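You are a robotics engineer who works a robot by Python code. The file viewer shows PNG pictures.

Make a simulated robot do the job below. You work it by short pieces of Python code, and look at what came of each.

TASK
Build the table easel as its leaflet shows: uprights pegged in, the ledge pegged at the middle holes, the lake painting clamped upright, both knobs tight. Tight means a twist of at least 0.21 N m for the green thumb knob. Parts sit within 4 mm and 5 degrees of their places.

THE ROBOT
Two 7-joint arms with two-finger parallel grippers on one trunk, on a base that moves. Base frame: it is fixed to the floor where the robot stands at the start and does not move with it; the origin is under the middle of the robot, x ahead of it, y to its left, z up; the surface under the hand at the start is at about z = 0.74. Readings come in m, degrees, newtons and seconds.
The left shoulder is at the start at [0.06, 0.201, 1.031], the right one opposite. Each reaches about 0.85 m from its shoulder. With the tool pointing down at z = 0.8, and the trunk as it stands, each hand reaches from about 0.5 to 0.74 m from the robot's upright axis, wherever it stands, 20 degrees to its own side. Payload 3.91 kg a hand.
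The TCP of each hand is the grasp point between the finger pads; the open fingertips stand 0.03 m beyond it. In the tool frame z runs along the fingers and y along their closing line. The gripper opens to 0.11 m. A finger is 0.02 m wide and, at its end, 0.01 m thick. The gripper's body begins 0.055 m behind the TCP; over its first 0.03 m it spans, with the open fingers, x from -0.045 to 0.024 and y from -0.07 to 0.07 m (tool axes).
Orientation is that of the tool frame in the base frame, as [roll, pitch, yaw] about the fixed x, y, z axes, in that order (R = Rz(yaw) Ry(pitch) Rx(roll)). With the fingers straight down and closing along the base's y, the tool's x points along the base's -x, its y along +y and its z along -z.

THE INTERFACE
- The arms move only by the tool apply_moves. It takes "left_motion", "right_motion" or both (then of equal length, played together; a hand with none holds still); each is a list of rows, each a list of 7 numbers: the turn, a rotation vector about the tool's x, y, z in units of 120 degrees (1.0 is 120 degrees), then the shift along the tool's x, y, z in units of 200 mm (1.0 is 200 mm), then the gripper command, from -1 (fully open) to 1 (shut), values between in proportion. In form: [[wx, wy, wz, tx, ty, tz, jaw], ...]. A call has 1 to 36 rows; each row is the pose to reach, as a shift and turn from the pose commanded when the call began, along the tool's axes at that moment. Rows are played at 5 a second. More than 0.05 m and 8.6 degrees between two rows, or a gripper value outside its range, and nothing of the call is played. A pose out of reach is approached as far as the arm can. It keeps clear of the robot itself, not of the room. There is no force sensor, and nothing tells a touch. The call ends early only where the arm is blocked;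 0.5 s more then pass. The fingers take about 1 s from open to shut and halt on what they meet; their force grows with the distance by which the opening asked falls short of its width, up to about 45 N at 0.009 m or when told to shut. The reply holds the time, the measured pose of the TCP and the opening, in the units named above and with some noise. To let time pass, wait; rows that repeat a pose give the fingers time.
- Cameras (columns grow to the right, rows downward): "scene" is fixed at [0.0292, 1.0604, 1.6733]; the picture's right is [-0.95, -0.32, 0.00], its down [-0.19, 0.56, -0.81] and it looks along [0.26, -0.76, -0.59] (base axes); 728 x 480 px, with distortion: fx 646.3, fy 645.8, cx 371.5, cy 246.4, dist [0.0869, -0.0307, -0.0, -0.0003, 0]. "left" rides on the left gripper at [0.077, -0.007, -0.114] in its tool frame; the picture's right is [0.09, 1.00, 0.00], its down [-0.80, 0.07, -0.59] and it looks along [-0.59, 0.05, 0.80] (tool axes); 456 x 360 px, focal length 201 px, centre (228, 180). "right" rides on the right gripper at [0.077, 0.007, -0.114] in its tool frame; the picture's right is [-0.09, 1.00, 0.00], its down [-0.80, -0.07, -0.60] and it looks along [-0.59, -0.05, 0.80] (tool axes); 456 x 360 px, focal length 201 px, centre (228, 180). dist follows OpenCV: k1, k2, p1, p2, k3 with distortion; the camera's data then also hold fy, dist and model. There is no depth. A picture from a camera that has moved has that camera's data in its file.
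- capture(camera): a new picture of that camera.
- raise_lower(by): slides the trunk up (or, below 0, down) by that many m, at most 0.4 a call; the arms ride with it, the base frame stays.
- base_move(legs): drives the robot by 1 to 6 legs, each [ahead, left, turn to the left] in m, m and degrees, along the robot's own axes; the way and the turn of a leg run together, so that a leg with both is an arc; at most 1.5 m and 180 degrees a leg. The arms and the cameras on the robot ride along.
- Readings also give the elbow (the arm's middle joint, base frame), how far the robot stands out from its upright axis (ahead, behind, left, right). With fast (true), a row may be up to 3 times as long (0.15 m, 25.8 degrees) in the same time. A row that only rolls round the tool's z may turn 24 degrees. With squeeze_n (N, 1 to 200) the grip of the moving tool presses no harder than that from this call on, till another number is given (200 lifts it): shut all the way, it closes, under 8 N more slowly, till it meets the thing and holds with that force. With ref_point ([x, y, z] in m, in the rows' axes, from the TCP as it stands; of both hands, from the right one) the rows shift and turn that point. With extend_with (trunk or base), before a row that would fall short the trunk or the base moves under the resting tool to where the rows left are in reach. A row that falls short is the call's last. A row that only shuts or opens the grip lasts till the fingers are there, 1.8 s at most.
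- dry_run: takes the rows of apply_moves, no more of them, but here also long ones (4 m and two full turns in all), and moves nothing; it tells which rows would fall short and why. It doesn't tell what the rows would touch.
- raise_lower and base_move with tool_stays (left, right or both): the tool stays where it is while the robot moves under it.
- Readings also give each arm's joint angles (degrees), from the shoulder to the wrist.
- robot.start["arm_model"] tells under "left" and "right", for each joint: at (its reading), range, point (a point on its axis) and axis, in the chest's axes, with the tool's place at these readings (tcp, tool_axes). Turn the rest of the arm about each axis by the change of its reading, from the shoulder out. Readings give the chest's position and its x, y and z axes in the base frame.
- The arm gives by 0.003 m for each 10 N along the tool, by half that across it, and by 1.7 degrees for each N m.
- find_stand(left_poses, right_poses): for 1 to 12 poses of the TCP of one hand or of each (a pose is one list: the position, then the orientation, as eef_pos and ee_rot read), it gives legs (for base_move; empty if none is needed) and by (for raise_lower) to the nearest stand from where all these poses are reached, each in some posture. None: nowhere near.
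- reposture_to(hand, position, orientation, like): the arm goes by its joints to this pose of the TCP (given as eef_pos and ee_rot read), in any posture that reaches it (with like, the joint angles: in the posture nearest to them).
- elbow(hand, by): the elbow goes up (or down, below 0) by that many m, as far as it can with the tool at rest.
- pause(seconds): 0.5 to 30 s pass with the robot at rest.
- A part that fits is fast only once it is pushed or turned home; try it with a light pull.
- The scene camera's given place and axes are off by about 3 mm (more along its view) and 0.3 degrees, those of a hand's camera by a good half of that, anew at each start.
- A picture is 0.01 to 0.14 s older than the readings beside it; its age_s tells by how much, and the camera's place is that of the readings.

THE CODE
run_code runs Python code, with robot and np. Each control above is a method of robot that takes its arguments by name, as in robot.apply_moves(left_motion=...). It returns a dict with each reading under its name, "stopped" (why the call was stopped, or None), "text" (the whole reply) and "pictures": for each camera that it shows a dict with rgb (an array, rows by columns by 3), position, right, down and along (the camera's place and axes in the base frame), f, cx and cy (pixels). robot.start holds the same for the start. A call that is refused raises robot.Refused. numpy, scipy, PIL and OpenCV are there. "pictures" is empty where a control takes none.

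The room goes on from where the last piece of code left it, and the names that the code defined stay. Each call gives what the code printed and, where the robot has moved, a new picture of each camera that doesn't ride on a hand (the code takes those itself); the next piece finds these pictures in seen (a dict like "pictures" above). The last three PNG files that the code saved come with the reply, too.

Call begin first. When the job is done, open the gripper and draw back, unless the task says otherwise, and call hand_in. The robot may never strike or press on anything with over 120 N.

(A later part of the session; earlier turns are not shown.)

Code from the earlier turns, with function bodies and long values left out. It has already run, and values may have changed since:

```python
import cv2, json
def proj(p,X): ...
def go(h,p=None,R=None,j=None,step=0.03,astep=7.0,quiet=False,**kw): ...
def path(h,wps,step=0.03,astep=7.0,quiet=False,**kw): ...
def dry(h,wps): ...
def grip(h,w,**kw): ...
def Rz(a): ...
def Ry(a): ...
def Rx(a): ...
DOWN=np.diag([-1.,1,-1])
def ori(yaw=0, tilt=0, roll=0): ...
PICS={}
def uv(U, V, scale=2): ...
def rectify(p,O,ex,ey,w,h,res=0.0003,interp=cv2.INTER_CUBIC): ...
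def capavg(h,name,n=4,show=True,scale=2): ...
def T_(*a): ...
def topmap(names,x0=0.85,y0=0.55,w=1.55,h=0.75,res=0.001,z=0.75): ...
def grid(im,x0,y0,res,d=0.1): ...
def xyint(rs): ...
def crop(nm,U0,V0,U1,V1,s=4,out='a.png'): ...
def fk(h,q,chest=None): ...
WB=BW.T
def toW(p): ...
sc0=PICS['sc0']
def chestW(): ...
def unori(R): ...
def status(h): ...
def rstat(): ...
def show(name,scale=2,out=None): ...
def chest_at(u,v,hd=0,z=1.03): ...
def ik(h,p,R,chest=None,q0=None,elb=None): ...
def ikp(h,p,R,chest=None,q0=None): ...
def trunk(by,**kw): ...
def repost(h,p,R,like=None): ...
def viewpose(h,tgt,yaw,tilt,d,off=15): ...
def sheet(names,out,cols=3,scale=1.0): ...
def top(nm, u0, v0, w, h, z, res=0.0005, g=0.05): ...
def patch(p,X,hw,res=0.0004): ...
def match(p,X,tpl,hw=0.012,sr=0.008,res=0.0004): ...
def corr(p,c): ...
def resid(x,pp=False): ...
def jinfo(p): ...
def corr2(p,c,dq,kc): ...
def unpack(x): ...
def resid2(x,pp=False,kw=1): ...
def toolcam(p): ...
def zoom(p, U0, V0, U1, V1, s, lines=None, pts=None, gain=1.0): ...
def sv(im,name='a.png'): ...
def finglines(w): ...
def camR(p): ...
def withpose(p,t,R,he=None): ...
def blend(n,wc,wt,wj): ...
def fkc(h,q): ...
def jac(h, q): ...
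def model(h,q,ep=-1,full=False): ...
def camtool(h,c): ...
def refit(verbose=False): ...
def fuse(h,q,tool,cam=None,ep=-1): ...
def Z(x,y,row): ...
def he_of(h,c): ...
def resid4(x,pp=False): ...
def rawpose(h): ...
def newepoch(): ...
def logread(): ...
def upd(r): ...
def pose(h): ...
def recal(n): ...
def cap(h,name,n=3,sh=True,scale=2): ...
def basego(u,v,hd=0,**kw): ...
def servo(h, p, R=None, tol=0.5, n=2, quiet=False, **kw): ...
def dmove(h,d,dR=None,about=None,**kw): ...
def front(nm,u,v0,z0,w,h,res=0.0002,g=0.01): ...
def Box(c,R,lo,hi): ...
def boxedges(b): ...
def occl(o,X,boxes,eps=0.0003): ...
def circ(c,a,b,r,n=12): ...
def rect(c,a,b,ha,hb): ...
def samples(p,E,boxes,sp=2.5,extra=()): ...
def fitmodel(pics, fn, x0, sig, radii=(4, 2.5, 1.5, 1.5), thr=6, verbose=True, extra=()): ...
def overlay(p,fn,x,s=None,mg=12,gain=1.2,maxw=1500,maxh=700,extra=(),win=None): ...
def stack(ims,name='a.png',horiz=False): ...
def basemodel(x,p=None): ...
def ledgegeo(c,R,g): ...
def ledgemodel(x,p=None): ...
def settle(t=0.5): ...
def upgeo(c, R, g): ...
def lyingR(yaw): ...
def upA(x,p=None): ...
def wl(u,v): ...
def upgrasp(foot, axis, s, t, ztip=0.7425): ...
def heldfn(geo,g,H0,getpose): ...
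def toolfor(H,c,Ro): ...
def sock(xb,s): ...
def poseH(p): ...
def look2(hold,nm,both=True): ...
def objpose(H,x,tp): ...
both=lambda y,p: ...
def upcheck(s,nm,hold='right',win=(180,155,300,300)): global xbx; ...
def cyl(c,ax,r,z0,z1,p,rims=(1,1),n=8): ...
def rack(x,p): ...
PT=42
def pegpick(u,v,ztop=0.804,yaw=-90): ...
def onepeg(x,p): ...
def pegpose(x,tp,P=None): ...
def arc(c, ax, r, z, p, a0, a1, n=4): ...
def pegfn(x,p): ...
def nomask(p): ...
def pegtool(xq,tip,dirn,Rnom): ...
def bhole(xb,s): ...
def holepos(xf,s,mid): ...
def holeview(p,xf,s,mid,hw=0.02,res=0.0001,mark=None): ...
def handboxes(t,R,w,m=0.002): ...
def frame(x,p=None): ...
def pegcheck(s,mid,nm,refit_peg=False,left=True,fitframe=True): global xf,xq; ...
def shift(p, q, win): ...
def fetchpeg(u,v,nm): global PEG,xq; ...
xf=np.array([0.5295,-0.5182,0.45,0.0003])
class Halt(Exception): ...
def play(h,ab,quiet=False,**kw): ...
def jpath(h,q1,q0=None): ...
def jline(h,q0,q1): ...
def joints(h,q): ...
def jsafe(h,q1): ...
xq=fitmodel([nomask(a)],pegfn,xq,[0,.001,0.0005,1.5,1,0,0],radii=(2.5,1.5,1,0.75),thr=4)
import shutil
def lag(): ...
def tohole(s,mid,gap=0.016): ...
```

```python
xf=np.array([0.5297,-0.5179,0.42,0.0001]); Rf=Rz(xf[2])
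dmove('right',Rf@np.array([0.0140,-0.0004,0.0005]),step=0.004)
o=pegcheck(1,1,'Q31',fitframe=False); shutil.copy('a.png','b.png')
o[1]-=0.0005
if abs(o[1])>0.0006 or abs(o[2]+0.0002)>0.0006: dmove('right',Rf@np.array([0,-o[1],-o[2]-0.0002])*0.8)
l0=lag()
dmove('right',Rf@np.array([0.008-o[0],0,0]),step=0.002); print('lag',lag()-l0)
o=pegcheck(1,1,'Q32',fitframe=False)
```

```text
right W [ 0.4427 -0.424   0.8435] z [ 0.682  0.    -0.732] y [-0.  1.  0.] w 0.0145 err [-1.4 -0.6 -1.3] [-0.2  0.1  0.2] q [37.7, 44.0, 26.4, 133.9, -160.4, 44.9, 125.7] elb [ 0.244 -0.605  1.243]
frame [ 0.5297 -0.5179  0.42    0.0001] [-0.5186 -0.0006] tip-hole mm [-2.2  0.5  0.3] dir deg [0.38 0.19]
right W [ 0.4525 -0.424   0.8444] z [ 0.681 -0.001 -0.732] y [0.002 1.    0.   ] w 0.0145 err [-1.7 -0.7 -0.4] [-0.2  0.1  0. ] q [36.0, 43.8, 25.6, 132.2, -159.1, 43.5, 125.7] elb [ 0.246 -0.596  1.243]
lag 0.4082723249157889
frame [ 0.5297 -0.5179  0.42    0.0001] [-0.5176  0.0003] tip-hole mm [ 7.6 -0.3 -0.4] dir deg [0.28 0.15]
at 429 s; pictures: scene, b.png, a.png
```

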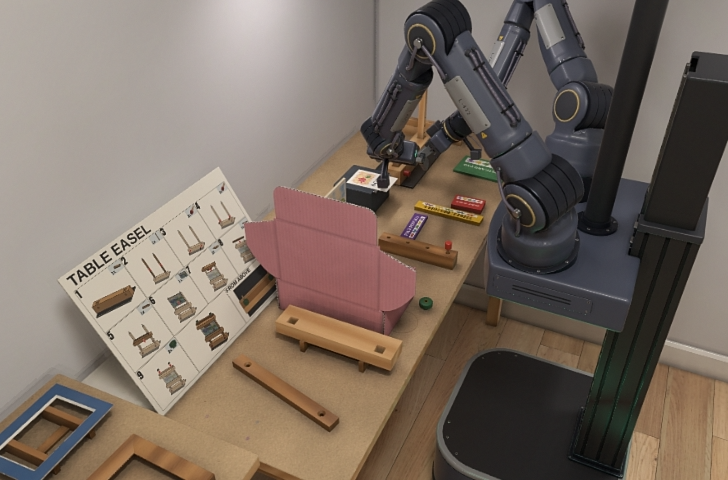

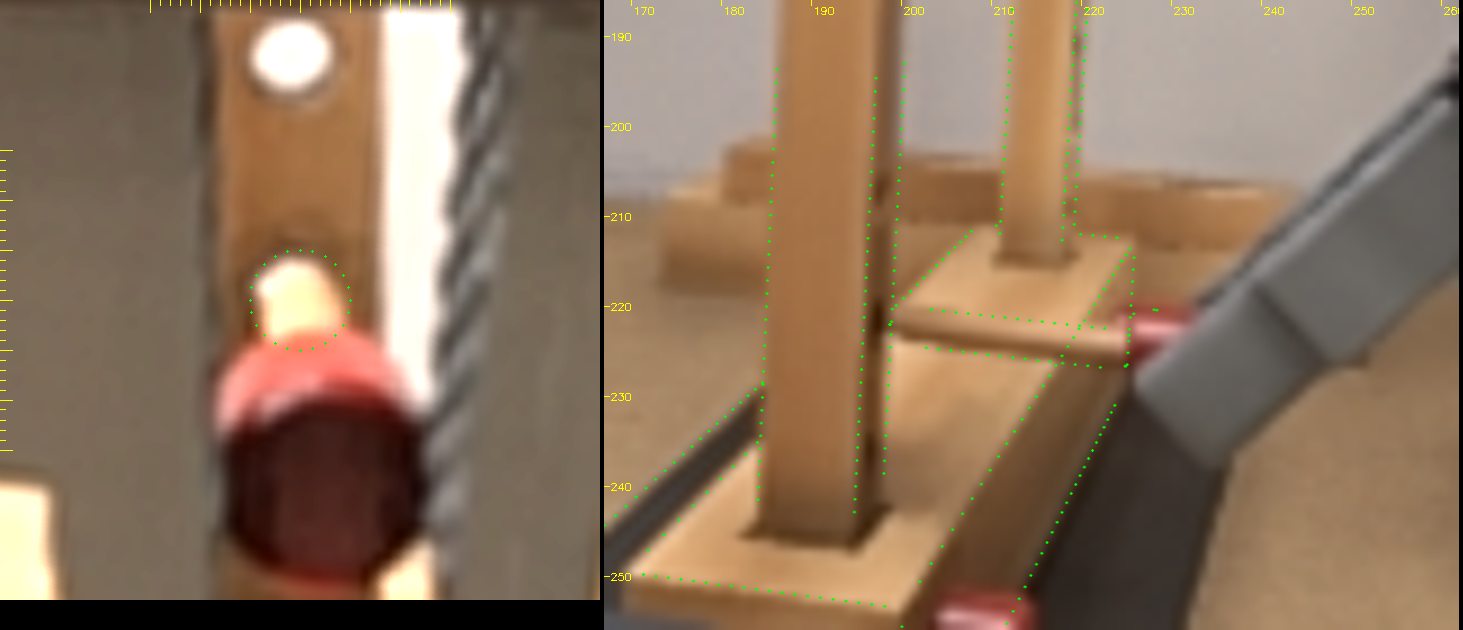

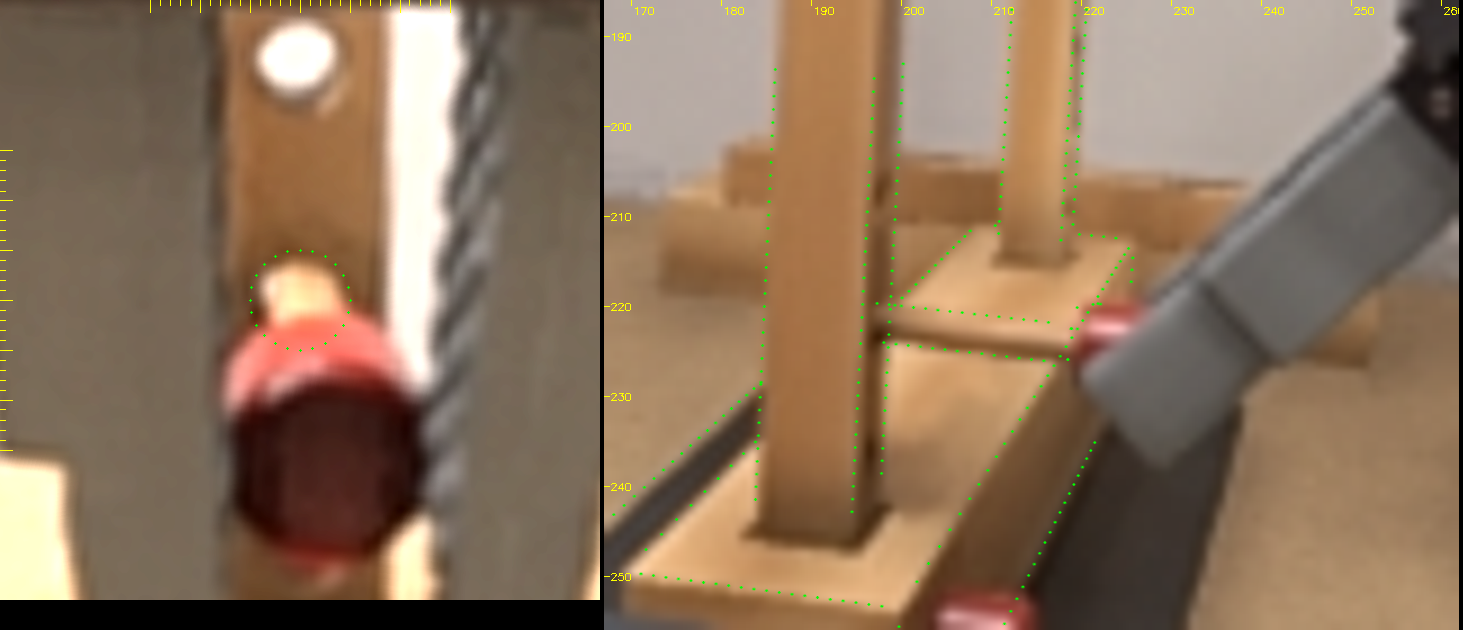

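```python
def pushhome(s,mid,nm,o,bwin):
    ref=cap('left','ref',sh=False); rem=0.042-o[0]
    for dd in(rem/3,)*3:
        dmove('right',Rf[:,0]*dd,step=0.002,quiet=True); b=cap('left','t0',n=2,sh=False); sb=shift(ref,b,bwin); print('lag',round(lag()-l0,1),'base',sb)
        if lag()-l0>2.7 or abs(sb[0])>0.5: pegcheck(s,mid,nm,fitframe=False); raise Halt()
    o=pegcheck(s,mid,nm,fitframe=False); b0=PICS[nm+'x']
    t,R=pose('right'); q=np.array([456,360])-proj(b0,[t+R@[0,0.018,0.015]])[0]; fw=(int(q[0])-9,int(q[1])-9,int(q[0])+9,int(q[1])+9)
    for dd in(0.0445-o[0],0.001,0.001,0.001,0.001):
        dmove('right',Rf[:,0]*dd,step=0.001,quiet=True); b=cap('left','t0',n=2,sh=False); sb=shift(ref,b,bwin)
        print('lag',round(lag()-l0,1),'base',sb,'finger',shift(b0,b,fw))
        if lag()-l0>3.2 or abs(sb[0])>0.2: break
    pegcheck(s,mid,nm+'b',fitframe=False)
pushhome(1,1,'Q33',o,(168,232,200,256))
```

```text
lag -0.4 base (-0.125, 0.0, 0.99)
lag 0.2 base (0.0, -0.125, 0.99)
lag 0.3 base (-0.125, 0.0, 0.99)
frame [ 0.5297 -0.5179  0.42    0.0001] [-0.5177  0.001 ] tip-hole mm [42.   1.1  0.7] dir deg [0.37 0.12]
lag -0.7 base (-0.125, 0.0, 0.98) finger (-1.25, 0.125, 0.87)
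lag 0.3 base (-0.125, 0.0, 0.98) finger (-1.375, 0.125, 0.83)
lag 0.9 base (-0.125, 0.0, 0.98) finger (-1.5, 0.125, 0.82)
lag 2.1 base (-0.25, 0.0, 0.98) finger (-1.625, 0.0, 0.83)
frame [ 0.5297 -0.5179  0.42    0.0001] [-0.5193 -0.0002] tip-hole mm [45.5  1.7  0.2] dir deg [ 0.16 -0.17]
at 436 s; pictures: scene, a.png
```

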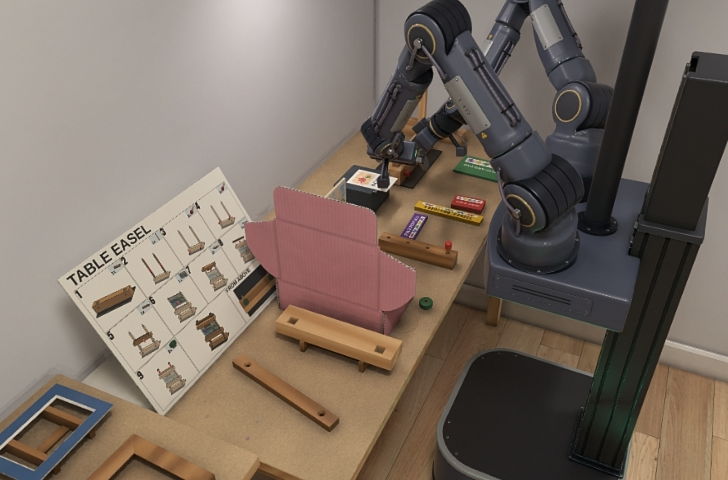

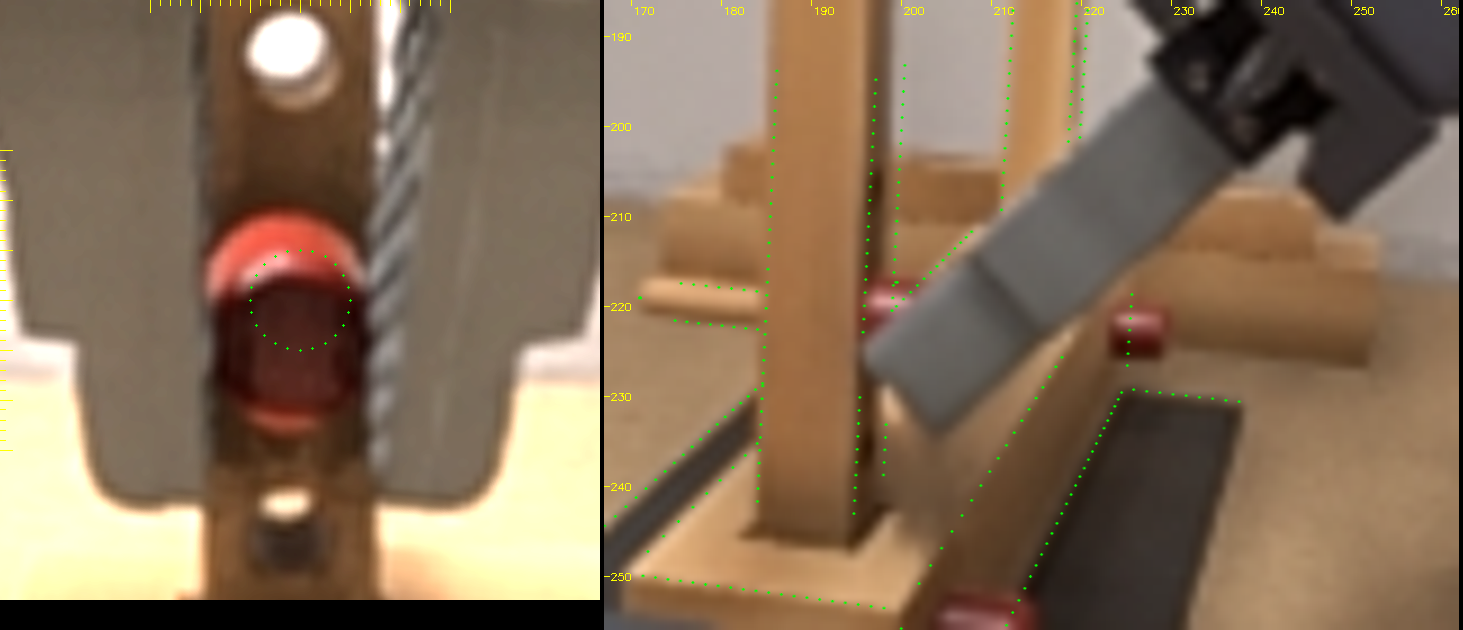

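```python
dmove('right',Rf[:,0]*0.001,step=0.001); print(lag()-l0)
dmove('right',-Rf[:,0]*0.003,quiet=True)
grip('right',0.032,quiet=True)
dmove('right',-Rf[:,0]*0.04+[0,0,0.015],quiet=True)
cap('left','t1',sh=False); cap('right','t2',sh=False)
stack([zoom('t1',160,180,260,260,7,gain=1.3),zoom('t2',170,160,290,240,7,gain=1.3)],'b.png',True)
go('left',[0.44,-0.15,1.02],ori(-85,35),quiet=True)
fetchpeg(0.266,-0.1148,'Pg4'); rstat()
```

```text
right W [ 0.4908 -0.4226  0.8446] z [ 0.677 -0.002 -0.736] y [ 0.003  1.    -0.   ] w 0.0145 err [-4.3  0.5 -0.3] [-0.3  0.4 -0. ] q [32.4, 44.8, 24.8, 124.8, -153.3, 38.5, 121.7] elb [ 0.262 -0.587  1.246]
3.0058974824471925
right W [ 0.2655 -0.1315  0.8934] z [-0.     0.739 -0.674] y [ 1.    -0.001 -0.002] w 0.0324 err [-0.5 -1.1 -3.6] [-0.3  0.1 -0.1] q [10.0, 50.8, 35.2, 138.6, -2.1, -10.1, 104.6] elb [ 0.315 -0.501  1.249]
right W [ 0.2652 -0.1311  0.8469] z [-0.     0.748 -0.664] y [1.    0.002 0.002] w 0.0324 err [-1.3 -1.8 -3.7] [ 0.  -0.   0.1] q [11.4, 61.2, 29.5, 136.6, -9.6, -16.4, 102.4] elb [ 0.349 -0.496  1.195]
fit n/med [(13, 0.17)]
[ 0.267  -0.1156  0.804 ]
right W [ 0.2669 -0.1297  0.8193] z [ 0.     0.748 -0.663] y [1.    0.001 0.001] w 0.0324 err [-1.2 -1.3 -1.4] [ 0.1  0.  -0. ] q [12.4, 67.0, 26.9, 134.2, -11.8, -18.6, 99.9] elb [ 0.365 -0.492  1.165]
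right W [ 0.2662 -0.1294  0.8195] z [-0.001  0.748 -0.664] y [1.    0.002 0.001] w 0.0143 err [-1.9 -1.1 -1.2] [0.1 0.1 0. ] q [12.3, 67.0, 26.9, 134.3, -11.7, -18.7, 99.9] elb [ 0.365 -0.492  1.165]
(array([-0.0019,  0.    ,  0.0211]), array([-0.748 , -0.0006,  0.6637]))
right W [ 0.3977 -0.3388  0.9384] z [ 0.665 -0.003 -0.747] y [ 0.004  1.    -0.001] w 0.0143 err [-2.3  1.2 -1.6] [-0.1  0.3 -0.2] q [-6.5, 22.8, 9.2, 143.0, -130.2, 37.4, 132.5] elb [ 0.19  -0.478  1.359]
fit n/med [(22, 0.09)]
[ 0.0007 -0.0014  0.0001  0.2822  0.5746  0.0605  0.    ]
robot W [-0.0014 -0.1806] 0.0 chest z 1.0643 [-0.509, 0.081] [0.486, 0.287, 0.333, 0.364]
at 459 s; pictures: scene, b.png, a.png
```

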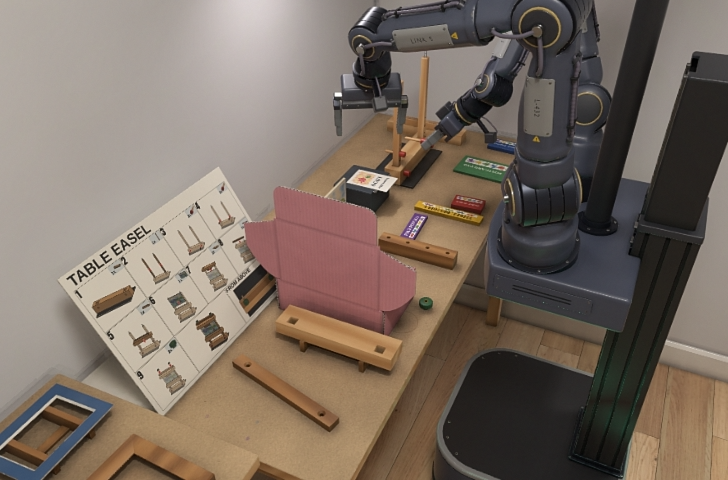

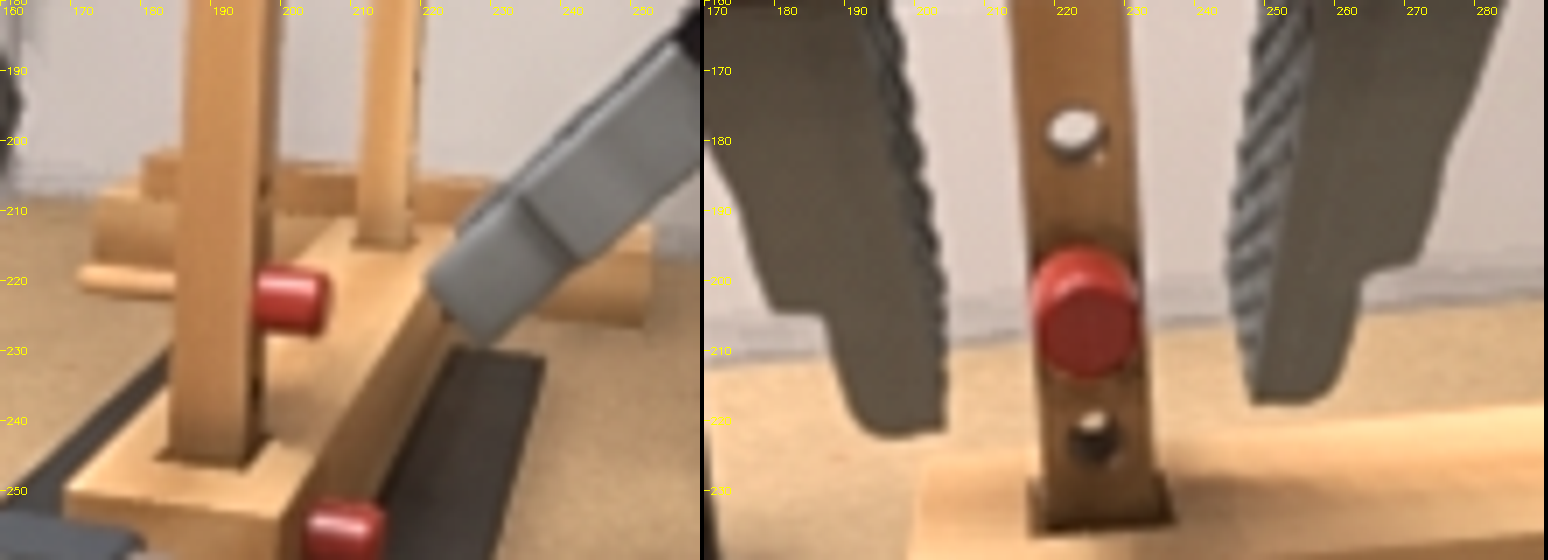

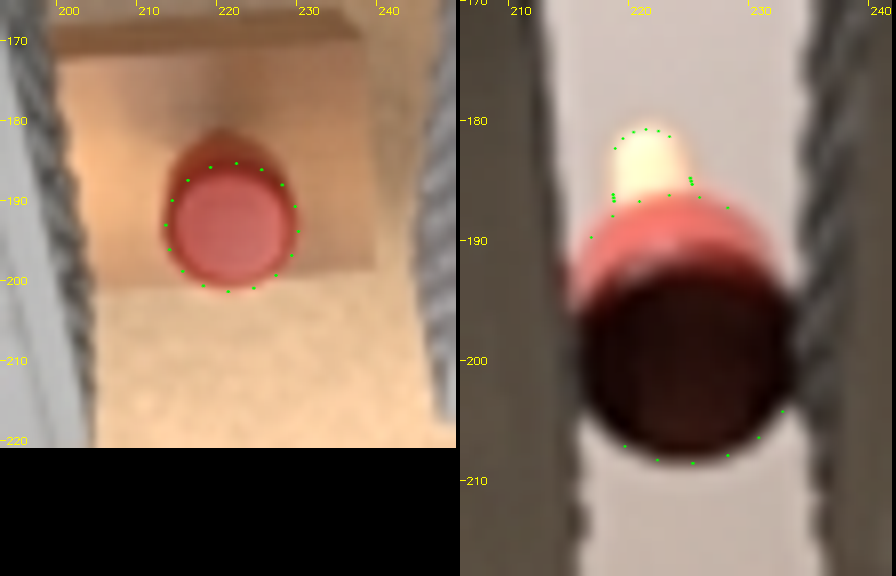

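```python
go('right',[0.40,-0.48,0.93],ori(0,PT)); rstat()
tohole(-1,1)
path('left',[([0.42,-0.27,1.02],ori(-82,35)),([0.425,-0.41,0.92],ori(-82,46))])
o=pegcheck(-1,1,'Q40',refit_peg=False,fitframe=False)
```

```text
right W [ 0.3991 -0.4818  0.9305] z [ 0.665 -0.003 -0.746] y [ 0.003  1.    -0.002] w 0.0143 err [-0.9 -1.8  0.5] [-0.1  0.3 -0.2] q [47.9, 14.7, 27.8, 139.7, -164.9, 19.3, 132.2] elb [ 0.115 -0.555  1.349]
robot W [-0.0014 -0.1806] 0.0 chest z 1.0646 [-0.509, 0.081] [0.486, 0.287, 0.332, 0.447]
right W [ 0.3956 -0.613   0.9086] z [ 0.665 -0.004 -0.747] y [ 0.004  1.    -0.002] w 0.0143 err [-4.4  0.6 -1.4] [-0.1  0.2 -0.1] q [91.5, 26.2, 53.1, 124.8, -165.0, 3.6, 107.6] elb [ 0.057 -0.63   1.298]
right W [ 0.4261 -0.6121  0.8717] z [ 0.665 -0.004 -0.747] y [ 0.005  1.    -0.001] w 0.0143 err [-2.6  1.5 -1.9] [-0.1  0.2 -0.2] q [81.2, 34.8, 45.6, 120.2, -156.8, 9.2, 97.6] elb [ 0.087 -0.659  1.261]
right W [ 0.4312 -0.6141  0.8438] z [ 0.671  0.005 -0.741] y [-0.006  1.     0.001] w 0.0143 err [-0.1  0.9 -1.8] [ 0.  -0.1  0.3] q [82.6, 42.2, 46.9, 118.2, -155.1, 12.2, 90.2] elb [ 0.091 -0.681  1.221]
robot W [-0.0014 -0.1806] 0.0 chest z 1.0655 [-0.509, 0.081] [0.486, 0.287, 0.331, 0.572]
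left W [ 0.4259 -0.4068  0.919 ] z [ 0.1   -0.71  -0.697] y [ 0.99   0.141 -0.001] w 0.1101 err [ 0.9  3.2 -1. ] [0.2 0.1 0.1] q [-37.2, 58.1, -0.1, 94.2, 67.8, 17.7, -109.6] elb [ 0.285 -0.084  1.291]
frame [ 0.5297 -0.5179  0.42    0.0001] [-0.5169 -0.0001] tip-hole mm [-13.8  -0.6   1.5] dir deg [0.48 0.27]
at 468 s; pictures: scene, a.png
```

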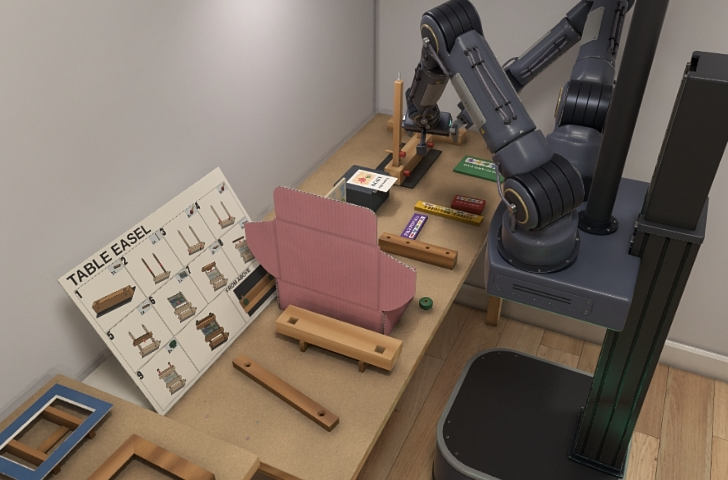

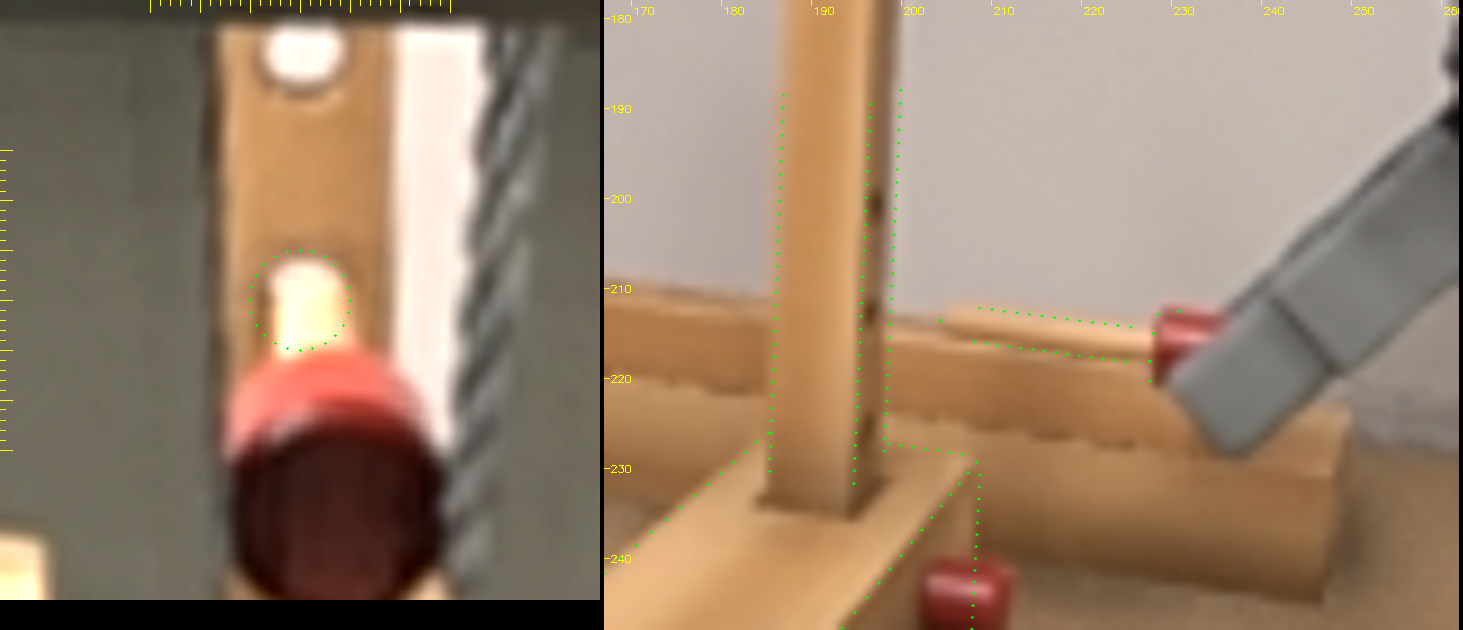

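```python
dmove('right',Rf@np.array([0.0108,0.0,-0.0011]),step=0.003)
o=pegcheck(-1,1,'Q41',fitframe=False); shutil.copy('a.png','b.png')
o[1]+=0.0006; o[2]-=0.0004
if abs(o[1])>0.0006 or abs(o[2])>0.0006: dmove('right',Rf@np.array([0,-o[1],-o[2]])*0.8)
l0=lag()
dmove('right',Rf@np.array([0.008-o[0],0,0]),step=0.002); print('lag',lag()-l0)
o=pegcheck(-1,1,'Q42',fitframe=False)
```

```text
right W [ 0.4412 -0.614   0.8453] z [ 0.671  0.003 -0.741] y [-0.004  1.     0.001] w 0.0143 err [-0.9  1.   0.9] [ 0.  -0.1  0.2] q [82.0, 43.2, 48.4, 116.9, -146.3, 13.0, 81.8] elb [ 0.091 -0.688  1.218]
frame [ 0.5297 -0.5179  0.42    0.0001] [-0.5176  0.0006] tip-hole mm [-3.6 -0.6  1.4] dir deg [0.35 0.26]
right W [ 0.4405 -0.6142  0.8427] z [ 0.671  0.003 -0.741] y [-0.005  1.     0.   ] w 0.0143 err [-1.6  0.7 -0.9] [-0.  -0.1  0.2] q [82.7, 44.3, 49.1, 116.8, -145.5, 13.6, 79.9] elb [ 0.089 -0.685  1.213]
right W [ 0.4513 -0.6141  0.8421] z [ 0.67   0.003 -0.742] y [-0.005  1.     0.   ] w 0.0143 err [-2.4  0.8 -1.5] [-0.  -0.   0.2] q [80.1, 44.5, 47.7, 115.2, -143.9, 13.5, 79.5] elb [ 0.103 -0.686  1.212]
lag 0.8250708423944197
frame [ 0.5297 -0.5179  0.42    0.0001] [-0.5168 -0.0009] tip-hole mm [ 6.8 -1.5 -0.2] dir deg [0.38 0.22]
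at 471 s; pictures: scene, b.png, a.png
```

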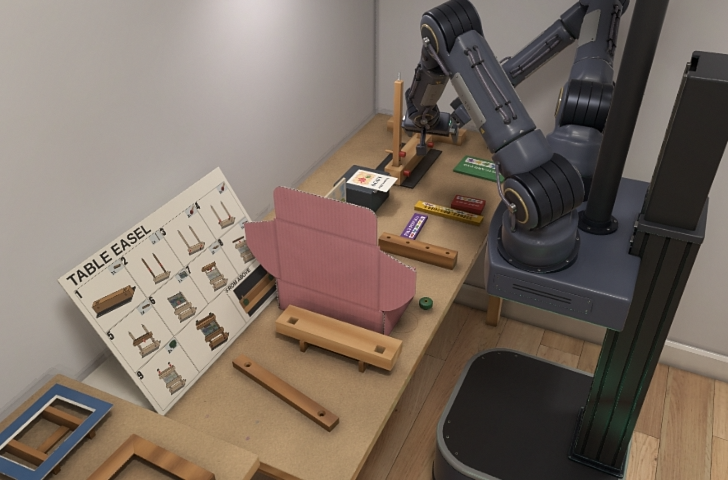

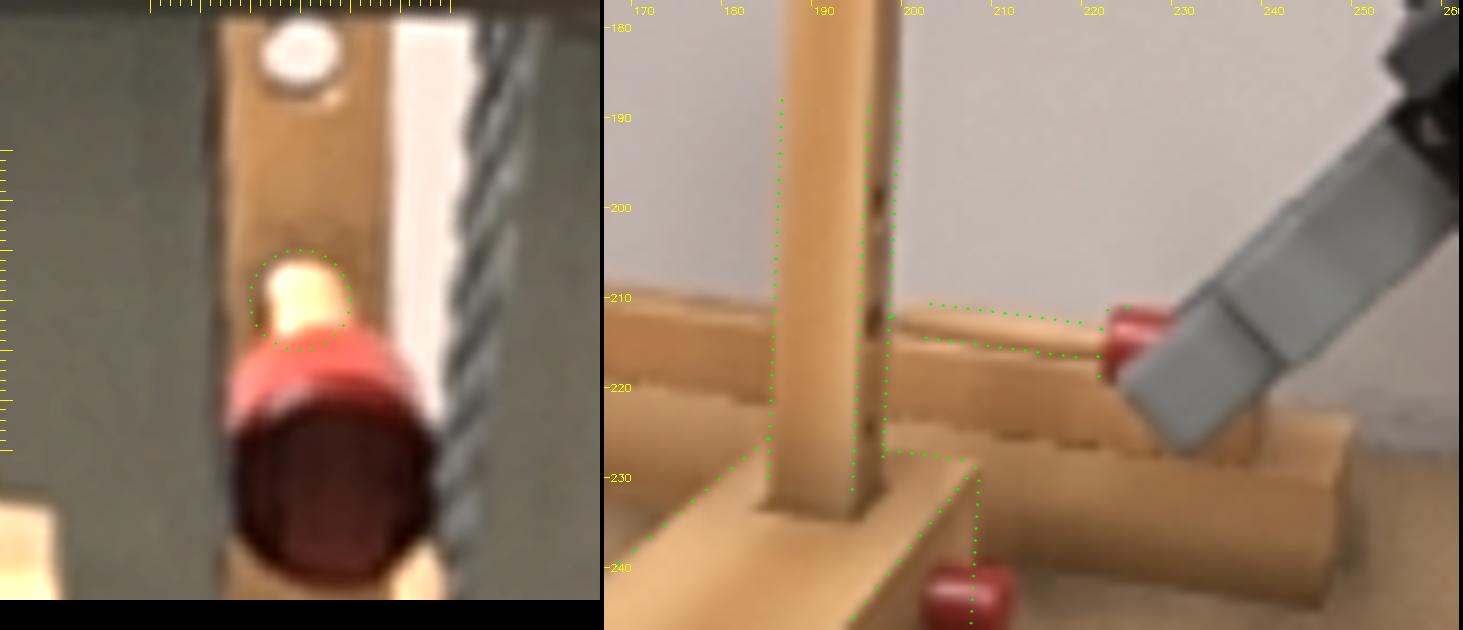

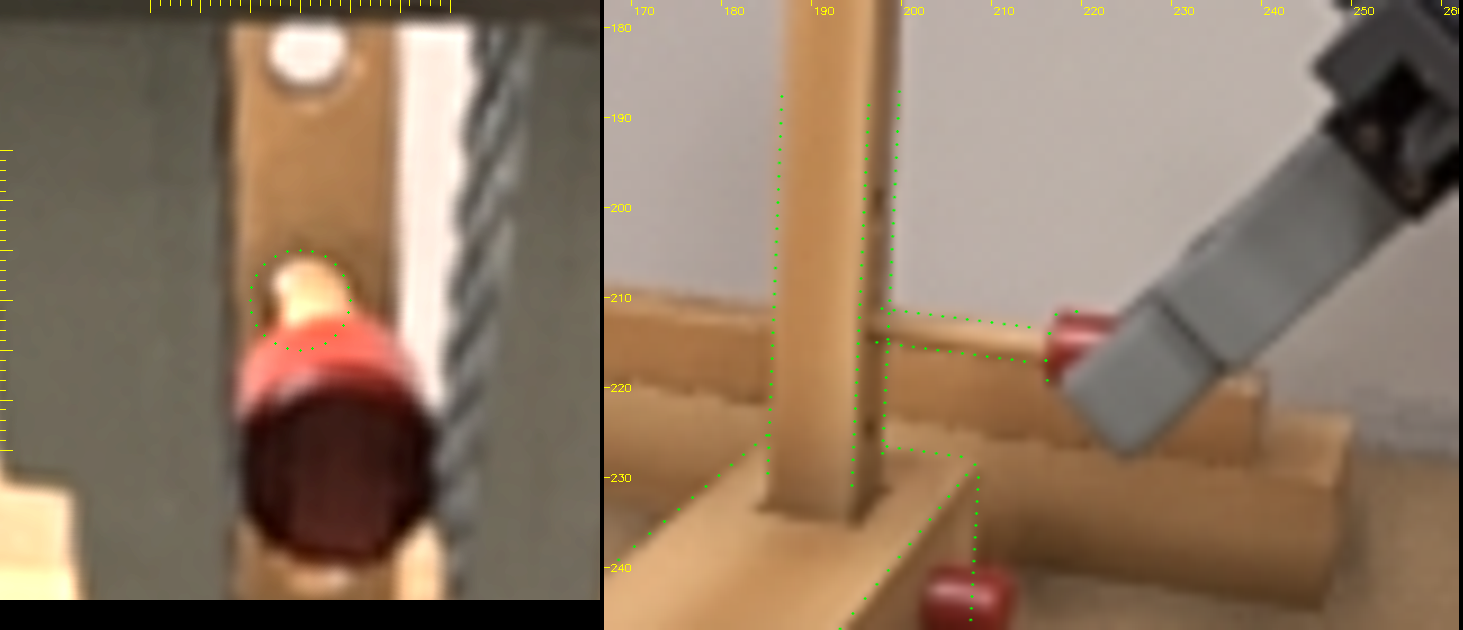

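```python
dmove('right',Rf@np.array([0,0.0004,0.0002]),quiet=True)
pushhome(-1,1,'Q43',o,(168,232,212,252))
status('right')
```

```text
lag 0.6 base (0.0, 0.0, 1.0)
lag -0.8 base (0.0, 0.0, 0.99)
lag -0.5 base (0.0, 0.0, 0.99)
frame [ 0.5297 -0.5179  0.42    0.0001] [-0.5174 -0.0004] tip-hole mm [43.4 -0.2  0. ] dir deg [0.41 0.24]
lag -0.1 base (0.0, 0.0, 0.99) finger (-0.125, 0.0, 0.99)
lag -0.5 base (0.0, 0.0, 0.99) finger (-0.375, 0.125, 0.97)
lag 0.7 base (0.0, 0.0, 0.99) finger (-0.75, -0.125, 0.94)
lag 0.5 base (-0.125, 0.125, 0.99) finger (-1.0, -0.125, 0.94)
lag 1.2 base (-0.125, 0.125, 0.99) finger (-1.125, 0.0, 0.94)
frame [ 0.5297 -0.5179  0.42    0.0001] [-0.5179 -0.0001] tip-hole mm [46.5 -0.2 -0.8] dir deg [0.4  0.11]
right W [ 0.4912 -0.6139  0.8425] z [ 0.669  0.005 -0.743] y [-0.005  1.     0.003] w 0.0143 err [-2.8  0.3 -1.3] [0.1 0.1 0.2] q [70.5, 44.7, 41.9, 108.8, -137.4, 11.8, 77.7] elb [ 0.137 -0.676  1.215]
at 479 s; pictures: scene, a.png
```

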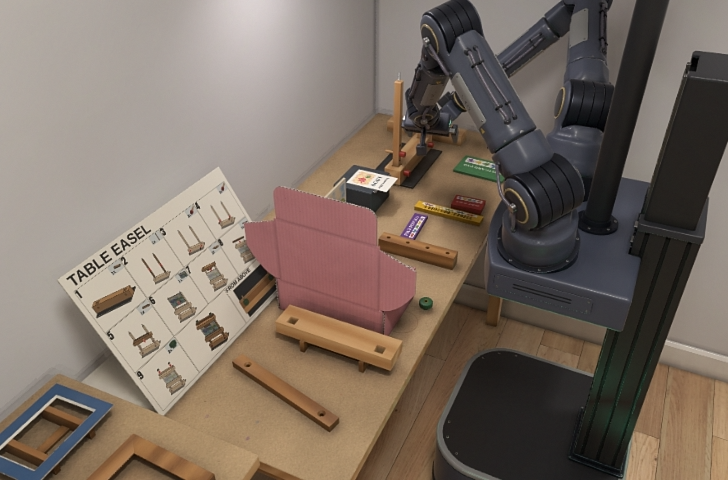

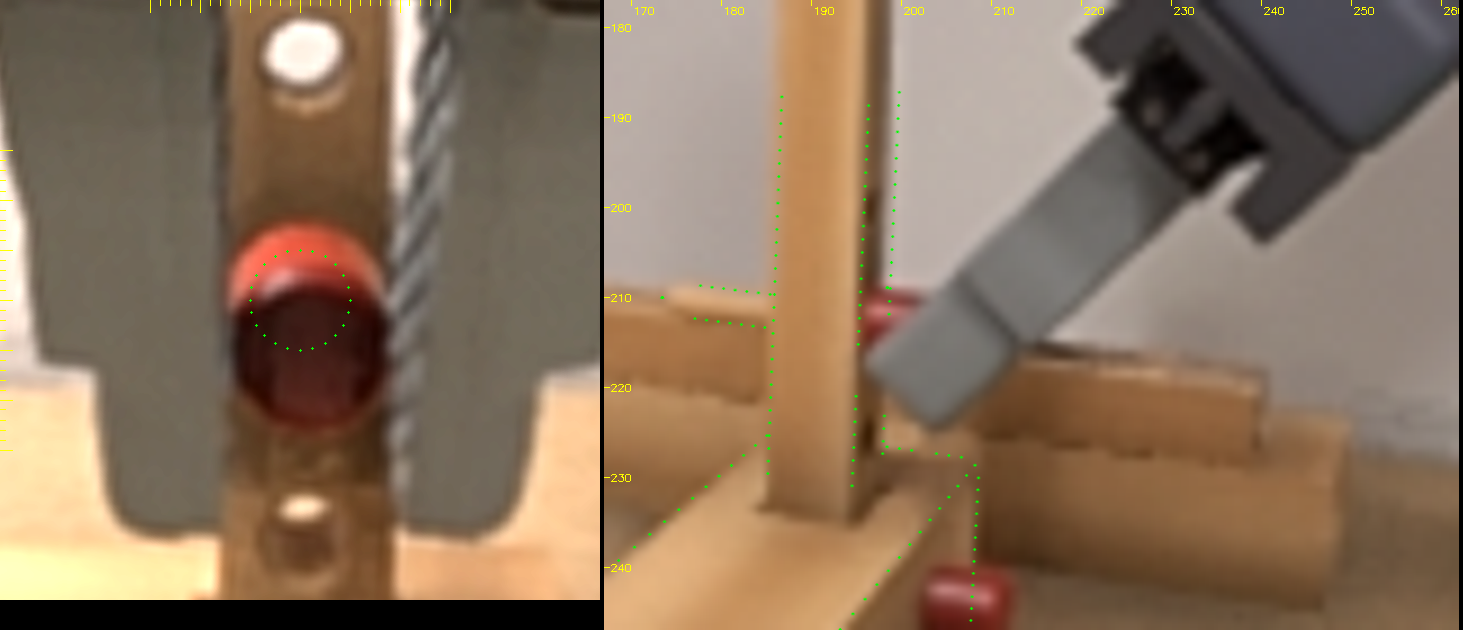

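```python
dmove('right',Rf[:,0]*0.0015,step=0.001); print(lag()-l0)
b=cap('left','t0',sh=False); print(shift(PICS['Q43bx'],b,(168,232,212,252)),shift(PICS['Q43bx'],b,(200,205,218,222)))
dmove('right',-Rf[:,0]*0.003,quiet=True)
grip('right',0.032,quiet=True)
dmove('right',-Rf[:,0]*0.045+[0,0,0.015],quiet=True)
cap('left','t1',sh=False); cap('right','t2',sh=False)
stack([zoom('t1',160,175,260,255,7,gain=1.3),zoom('t2',170,160,290,240,7,gain=1.3)],'b.png',True)
path('left',[([0.42,-0.27,1.02],ori(-82,35)),([0.40,-0.05,1.16],ori(-60,20))],quiet=True)
go('right',[0.42,-0.53,0.93],ori(0,35)); grip('right',0.11,quiet=True); cap('right','K2'); rstat()
```

```text
right W [ 0.4914 -0.6138  0.8421] z [ 0.668  0.004 -0.744] y [-0.005  1.     0.001] w 0.0143 err [-4.1  0.3 -1.8] [0.  0.2 0.2] q [70.2, 44.7, 41.6, 108.7, -137.2, 11.8, 77.6] elb [ 0.14  -0.677  1.215]
2.5813058669832163
(-0.125, 0.0, 1.0) (-0.125, 0.0, 1.0)
right W [ 0.4184 -0.5285  0.9269] z [ 0.574 -0.002 -0.819] y [-0.001  1.    -0.004] w 0.0323 err [-1.6  1.5 -3.1] [-0.2 -0.   0.1] q [56.1, 16.5, 32.5, 128.9, -112.5, 8.3, 75.4] elb [ 0.111 -0.57   1.343]
robot W [-0.0014 -0.1806] 0.0 chest z 1.0648 [-0.509, 0.081] [0.465, 0.287, 0.361, 0.459]
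at 489 s; pictures: scene, b.png, K2.png
```

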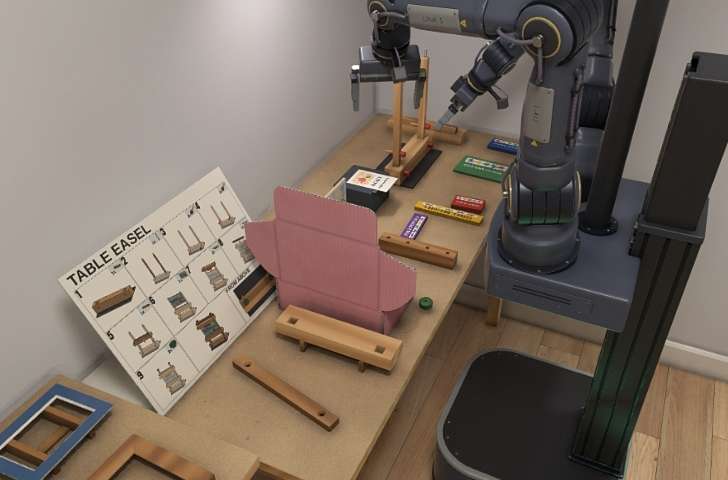

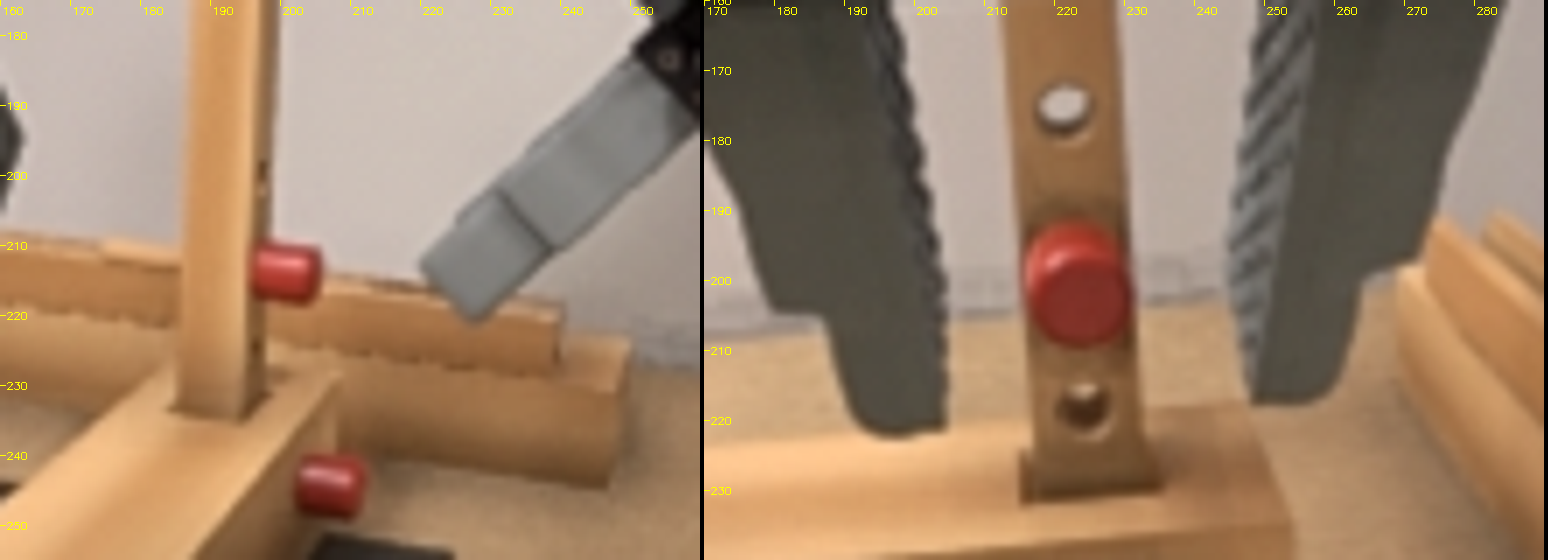

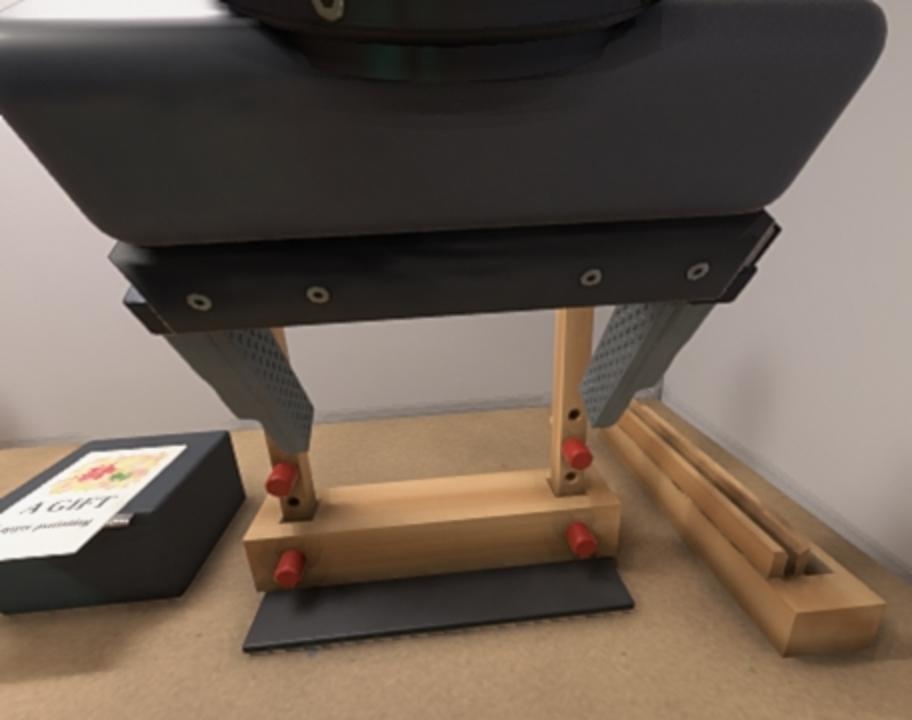

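```python
t0=WB@np.array([0.4394,-0.0777,1.0517]); R0w=WB@DOWN
im=rectify(sc0,t0+R0w@[-0.1,0,-0.30],R0w[:,0],R0w[:,2],0.25,0.35,0.0004)
for k in range(-10,16): cv2.line(im,(int((k*0.01+0.1)/0.0004),0),(int((k*0.01+0.1)/0.0004),875),(0,255,255) if k%5==0 else (0,120,120),1)
for k in range(0,35,5): cv2.line(im,(0,int(k*0.01/0.0004)),(625,int(k*0.01/0.0004)),(0,255,255),1)
sv(im,'a.png')
go('right',[0.42,-0.52,1.06],ori(0,35),quiet=True); go('right',[0.44,-0.52,1.10],ori(0,35)); cap('right','T1')
go('right',[0.53,-0.52,1.16],ori(0,5)); cap('right','T2'); rstat()
```

```text
right W [ 0.4391 -0.5182  1.0988] z [ 0.571 -0.001 -0.821] y [-0.002  1.    -0.003] w 0.1096 err [-0.9  1.8 -1.2] [-0.2  0.2  0.1] q [76.0, -9.7, 57.2, 113.6, 3.4, 32.4, -25.1] elb [ 0.044 -0.444  1.396]
right W [ 0.5287 -0.5184  1.1581] z [ 0.087  0.002 -0.996] y [0.002 1.    0.002] w 0.1096 err [-1.3  1.6 -1.9] [ 0.1  0.  -0.1] q [35.4, 33.8, 61.0, 62.3, -50.2, 98.5, 12.2] elb [ 0.211 -0.582  1.292]
robot W [-0.0014 -0.1806] -0.1 chest z 1.0658 [-0.509, 0.081] [0.57, 0.287, 0.363, 0.479]
at 493 s; pictures: scene, a.png, T1.png, T2.png
```

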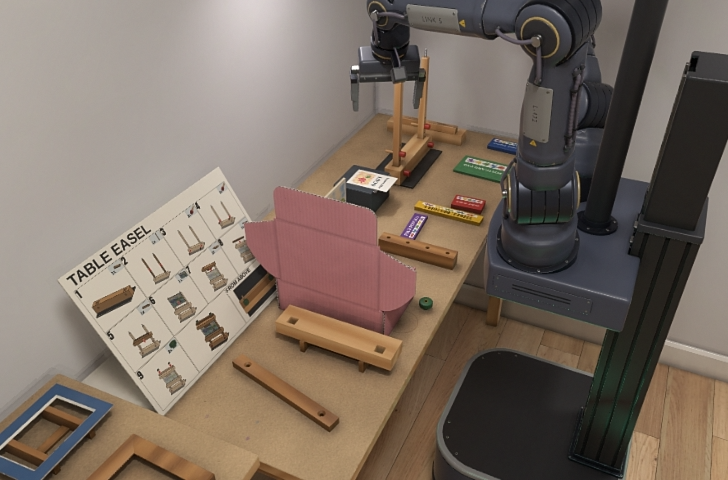

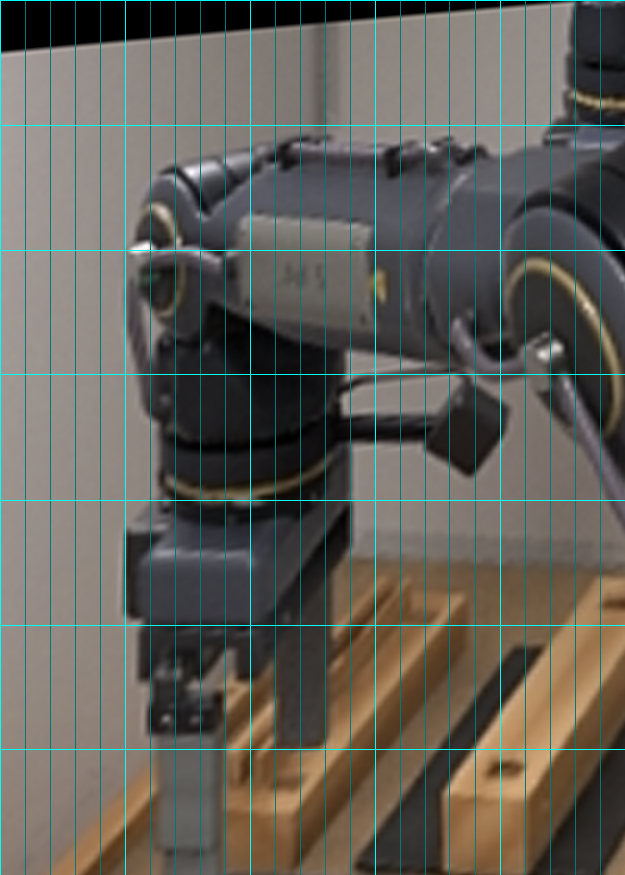

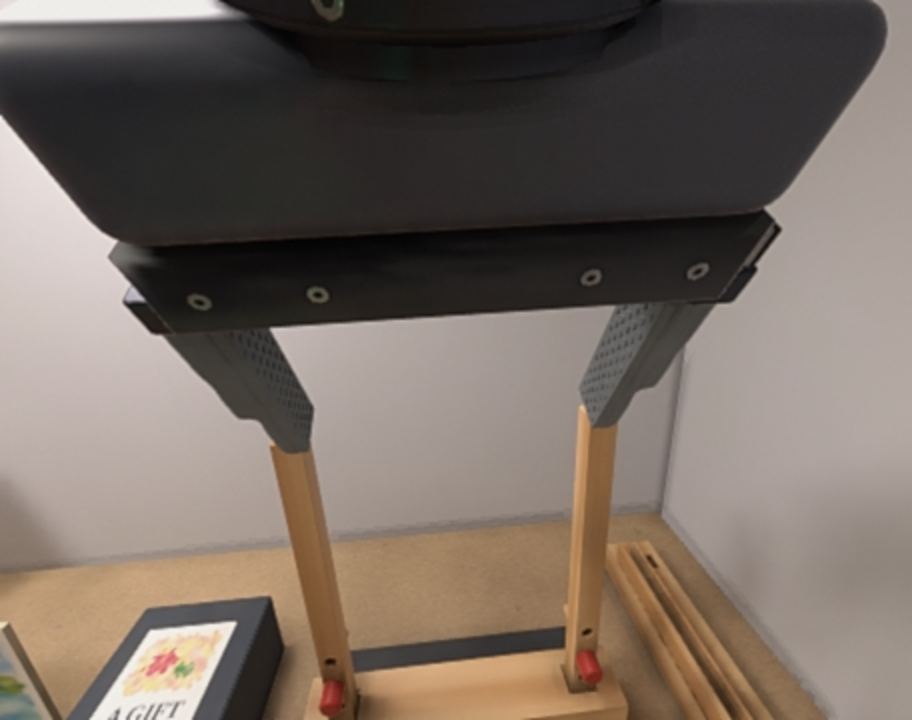

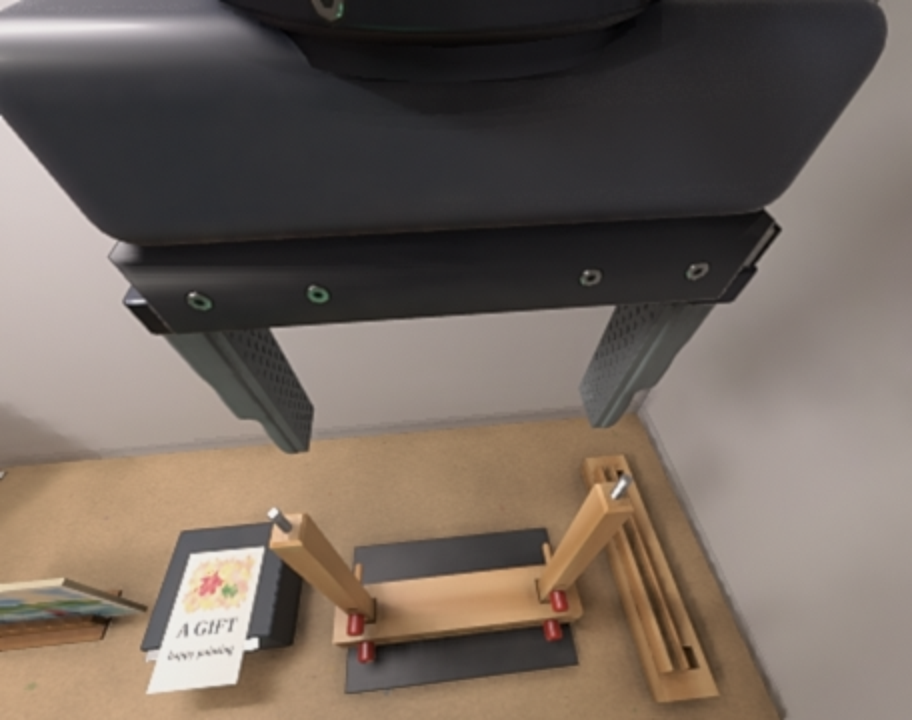

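```python
grip('right',0.02,quiet=True); go('right',[0.44,-0.52,1.10],ori(0,35),quiet=True); cap('right','T3',sh=False)
def topspos(xt,s,z=1.0365):
    R=Rz(xf[2]); k=0 if s==1 else 2; base=np.array([xf[0],xf[1],0.7745])+R[:,1]*s*0.095
    ax=np.array([xt[k],xt[k+1],0.262]); return base+ax*(z-0.7745)/0.262, ax/np.linalg.norm(ax)
def tops(xt,p,zlo=0.88):
    E=[];B=[]
    for s in(1,-1):
        c,ax=topspos(xt,s,xt[4]); a=Rz(xf[2])[:,0]; a=a-ax*(a@ax); a/=np.linalg.norm(a); R=np.array([a,np.cross(ax,a),ax]).T
        b=Box(c,R,[-0.009,-0.009,zlo-xt[4]],[0.009,0.009,0]); B.append(b)
        E+=[e for e in boxedges(b) if max(e[0][2],e[1][2])>zlo+0.01]+cyl(c,ax,xt[6],0.002,xt[5],p,(0,1),n=3)
    return E,B
xt=fitmodel(['T1','T2','T3'],tops,[0.003,0,0.003,0,1.0365,0.025,0.003],[.003,.003,.003,.003,.002,.003,.0005],radii=(5,3,2,1.5)); print(xt)
stack([overlay(n,tops,xt,maxh=480) for n in('T2','T3')])
```

```text
fit n/med [(210, 0.32), (158, 0.26), (282, 0.24)]
[-0.0015 -0.0018 -0.002  -0.0008  1.0349  0.0222  0.    ]
at 496 s; pictures: scene, a.png
```

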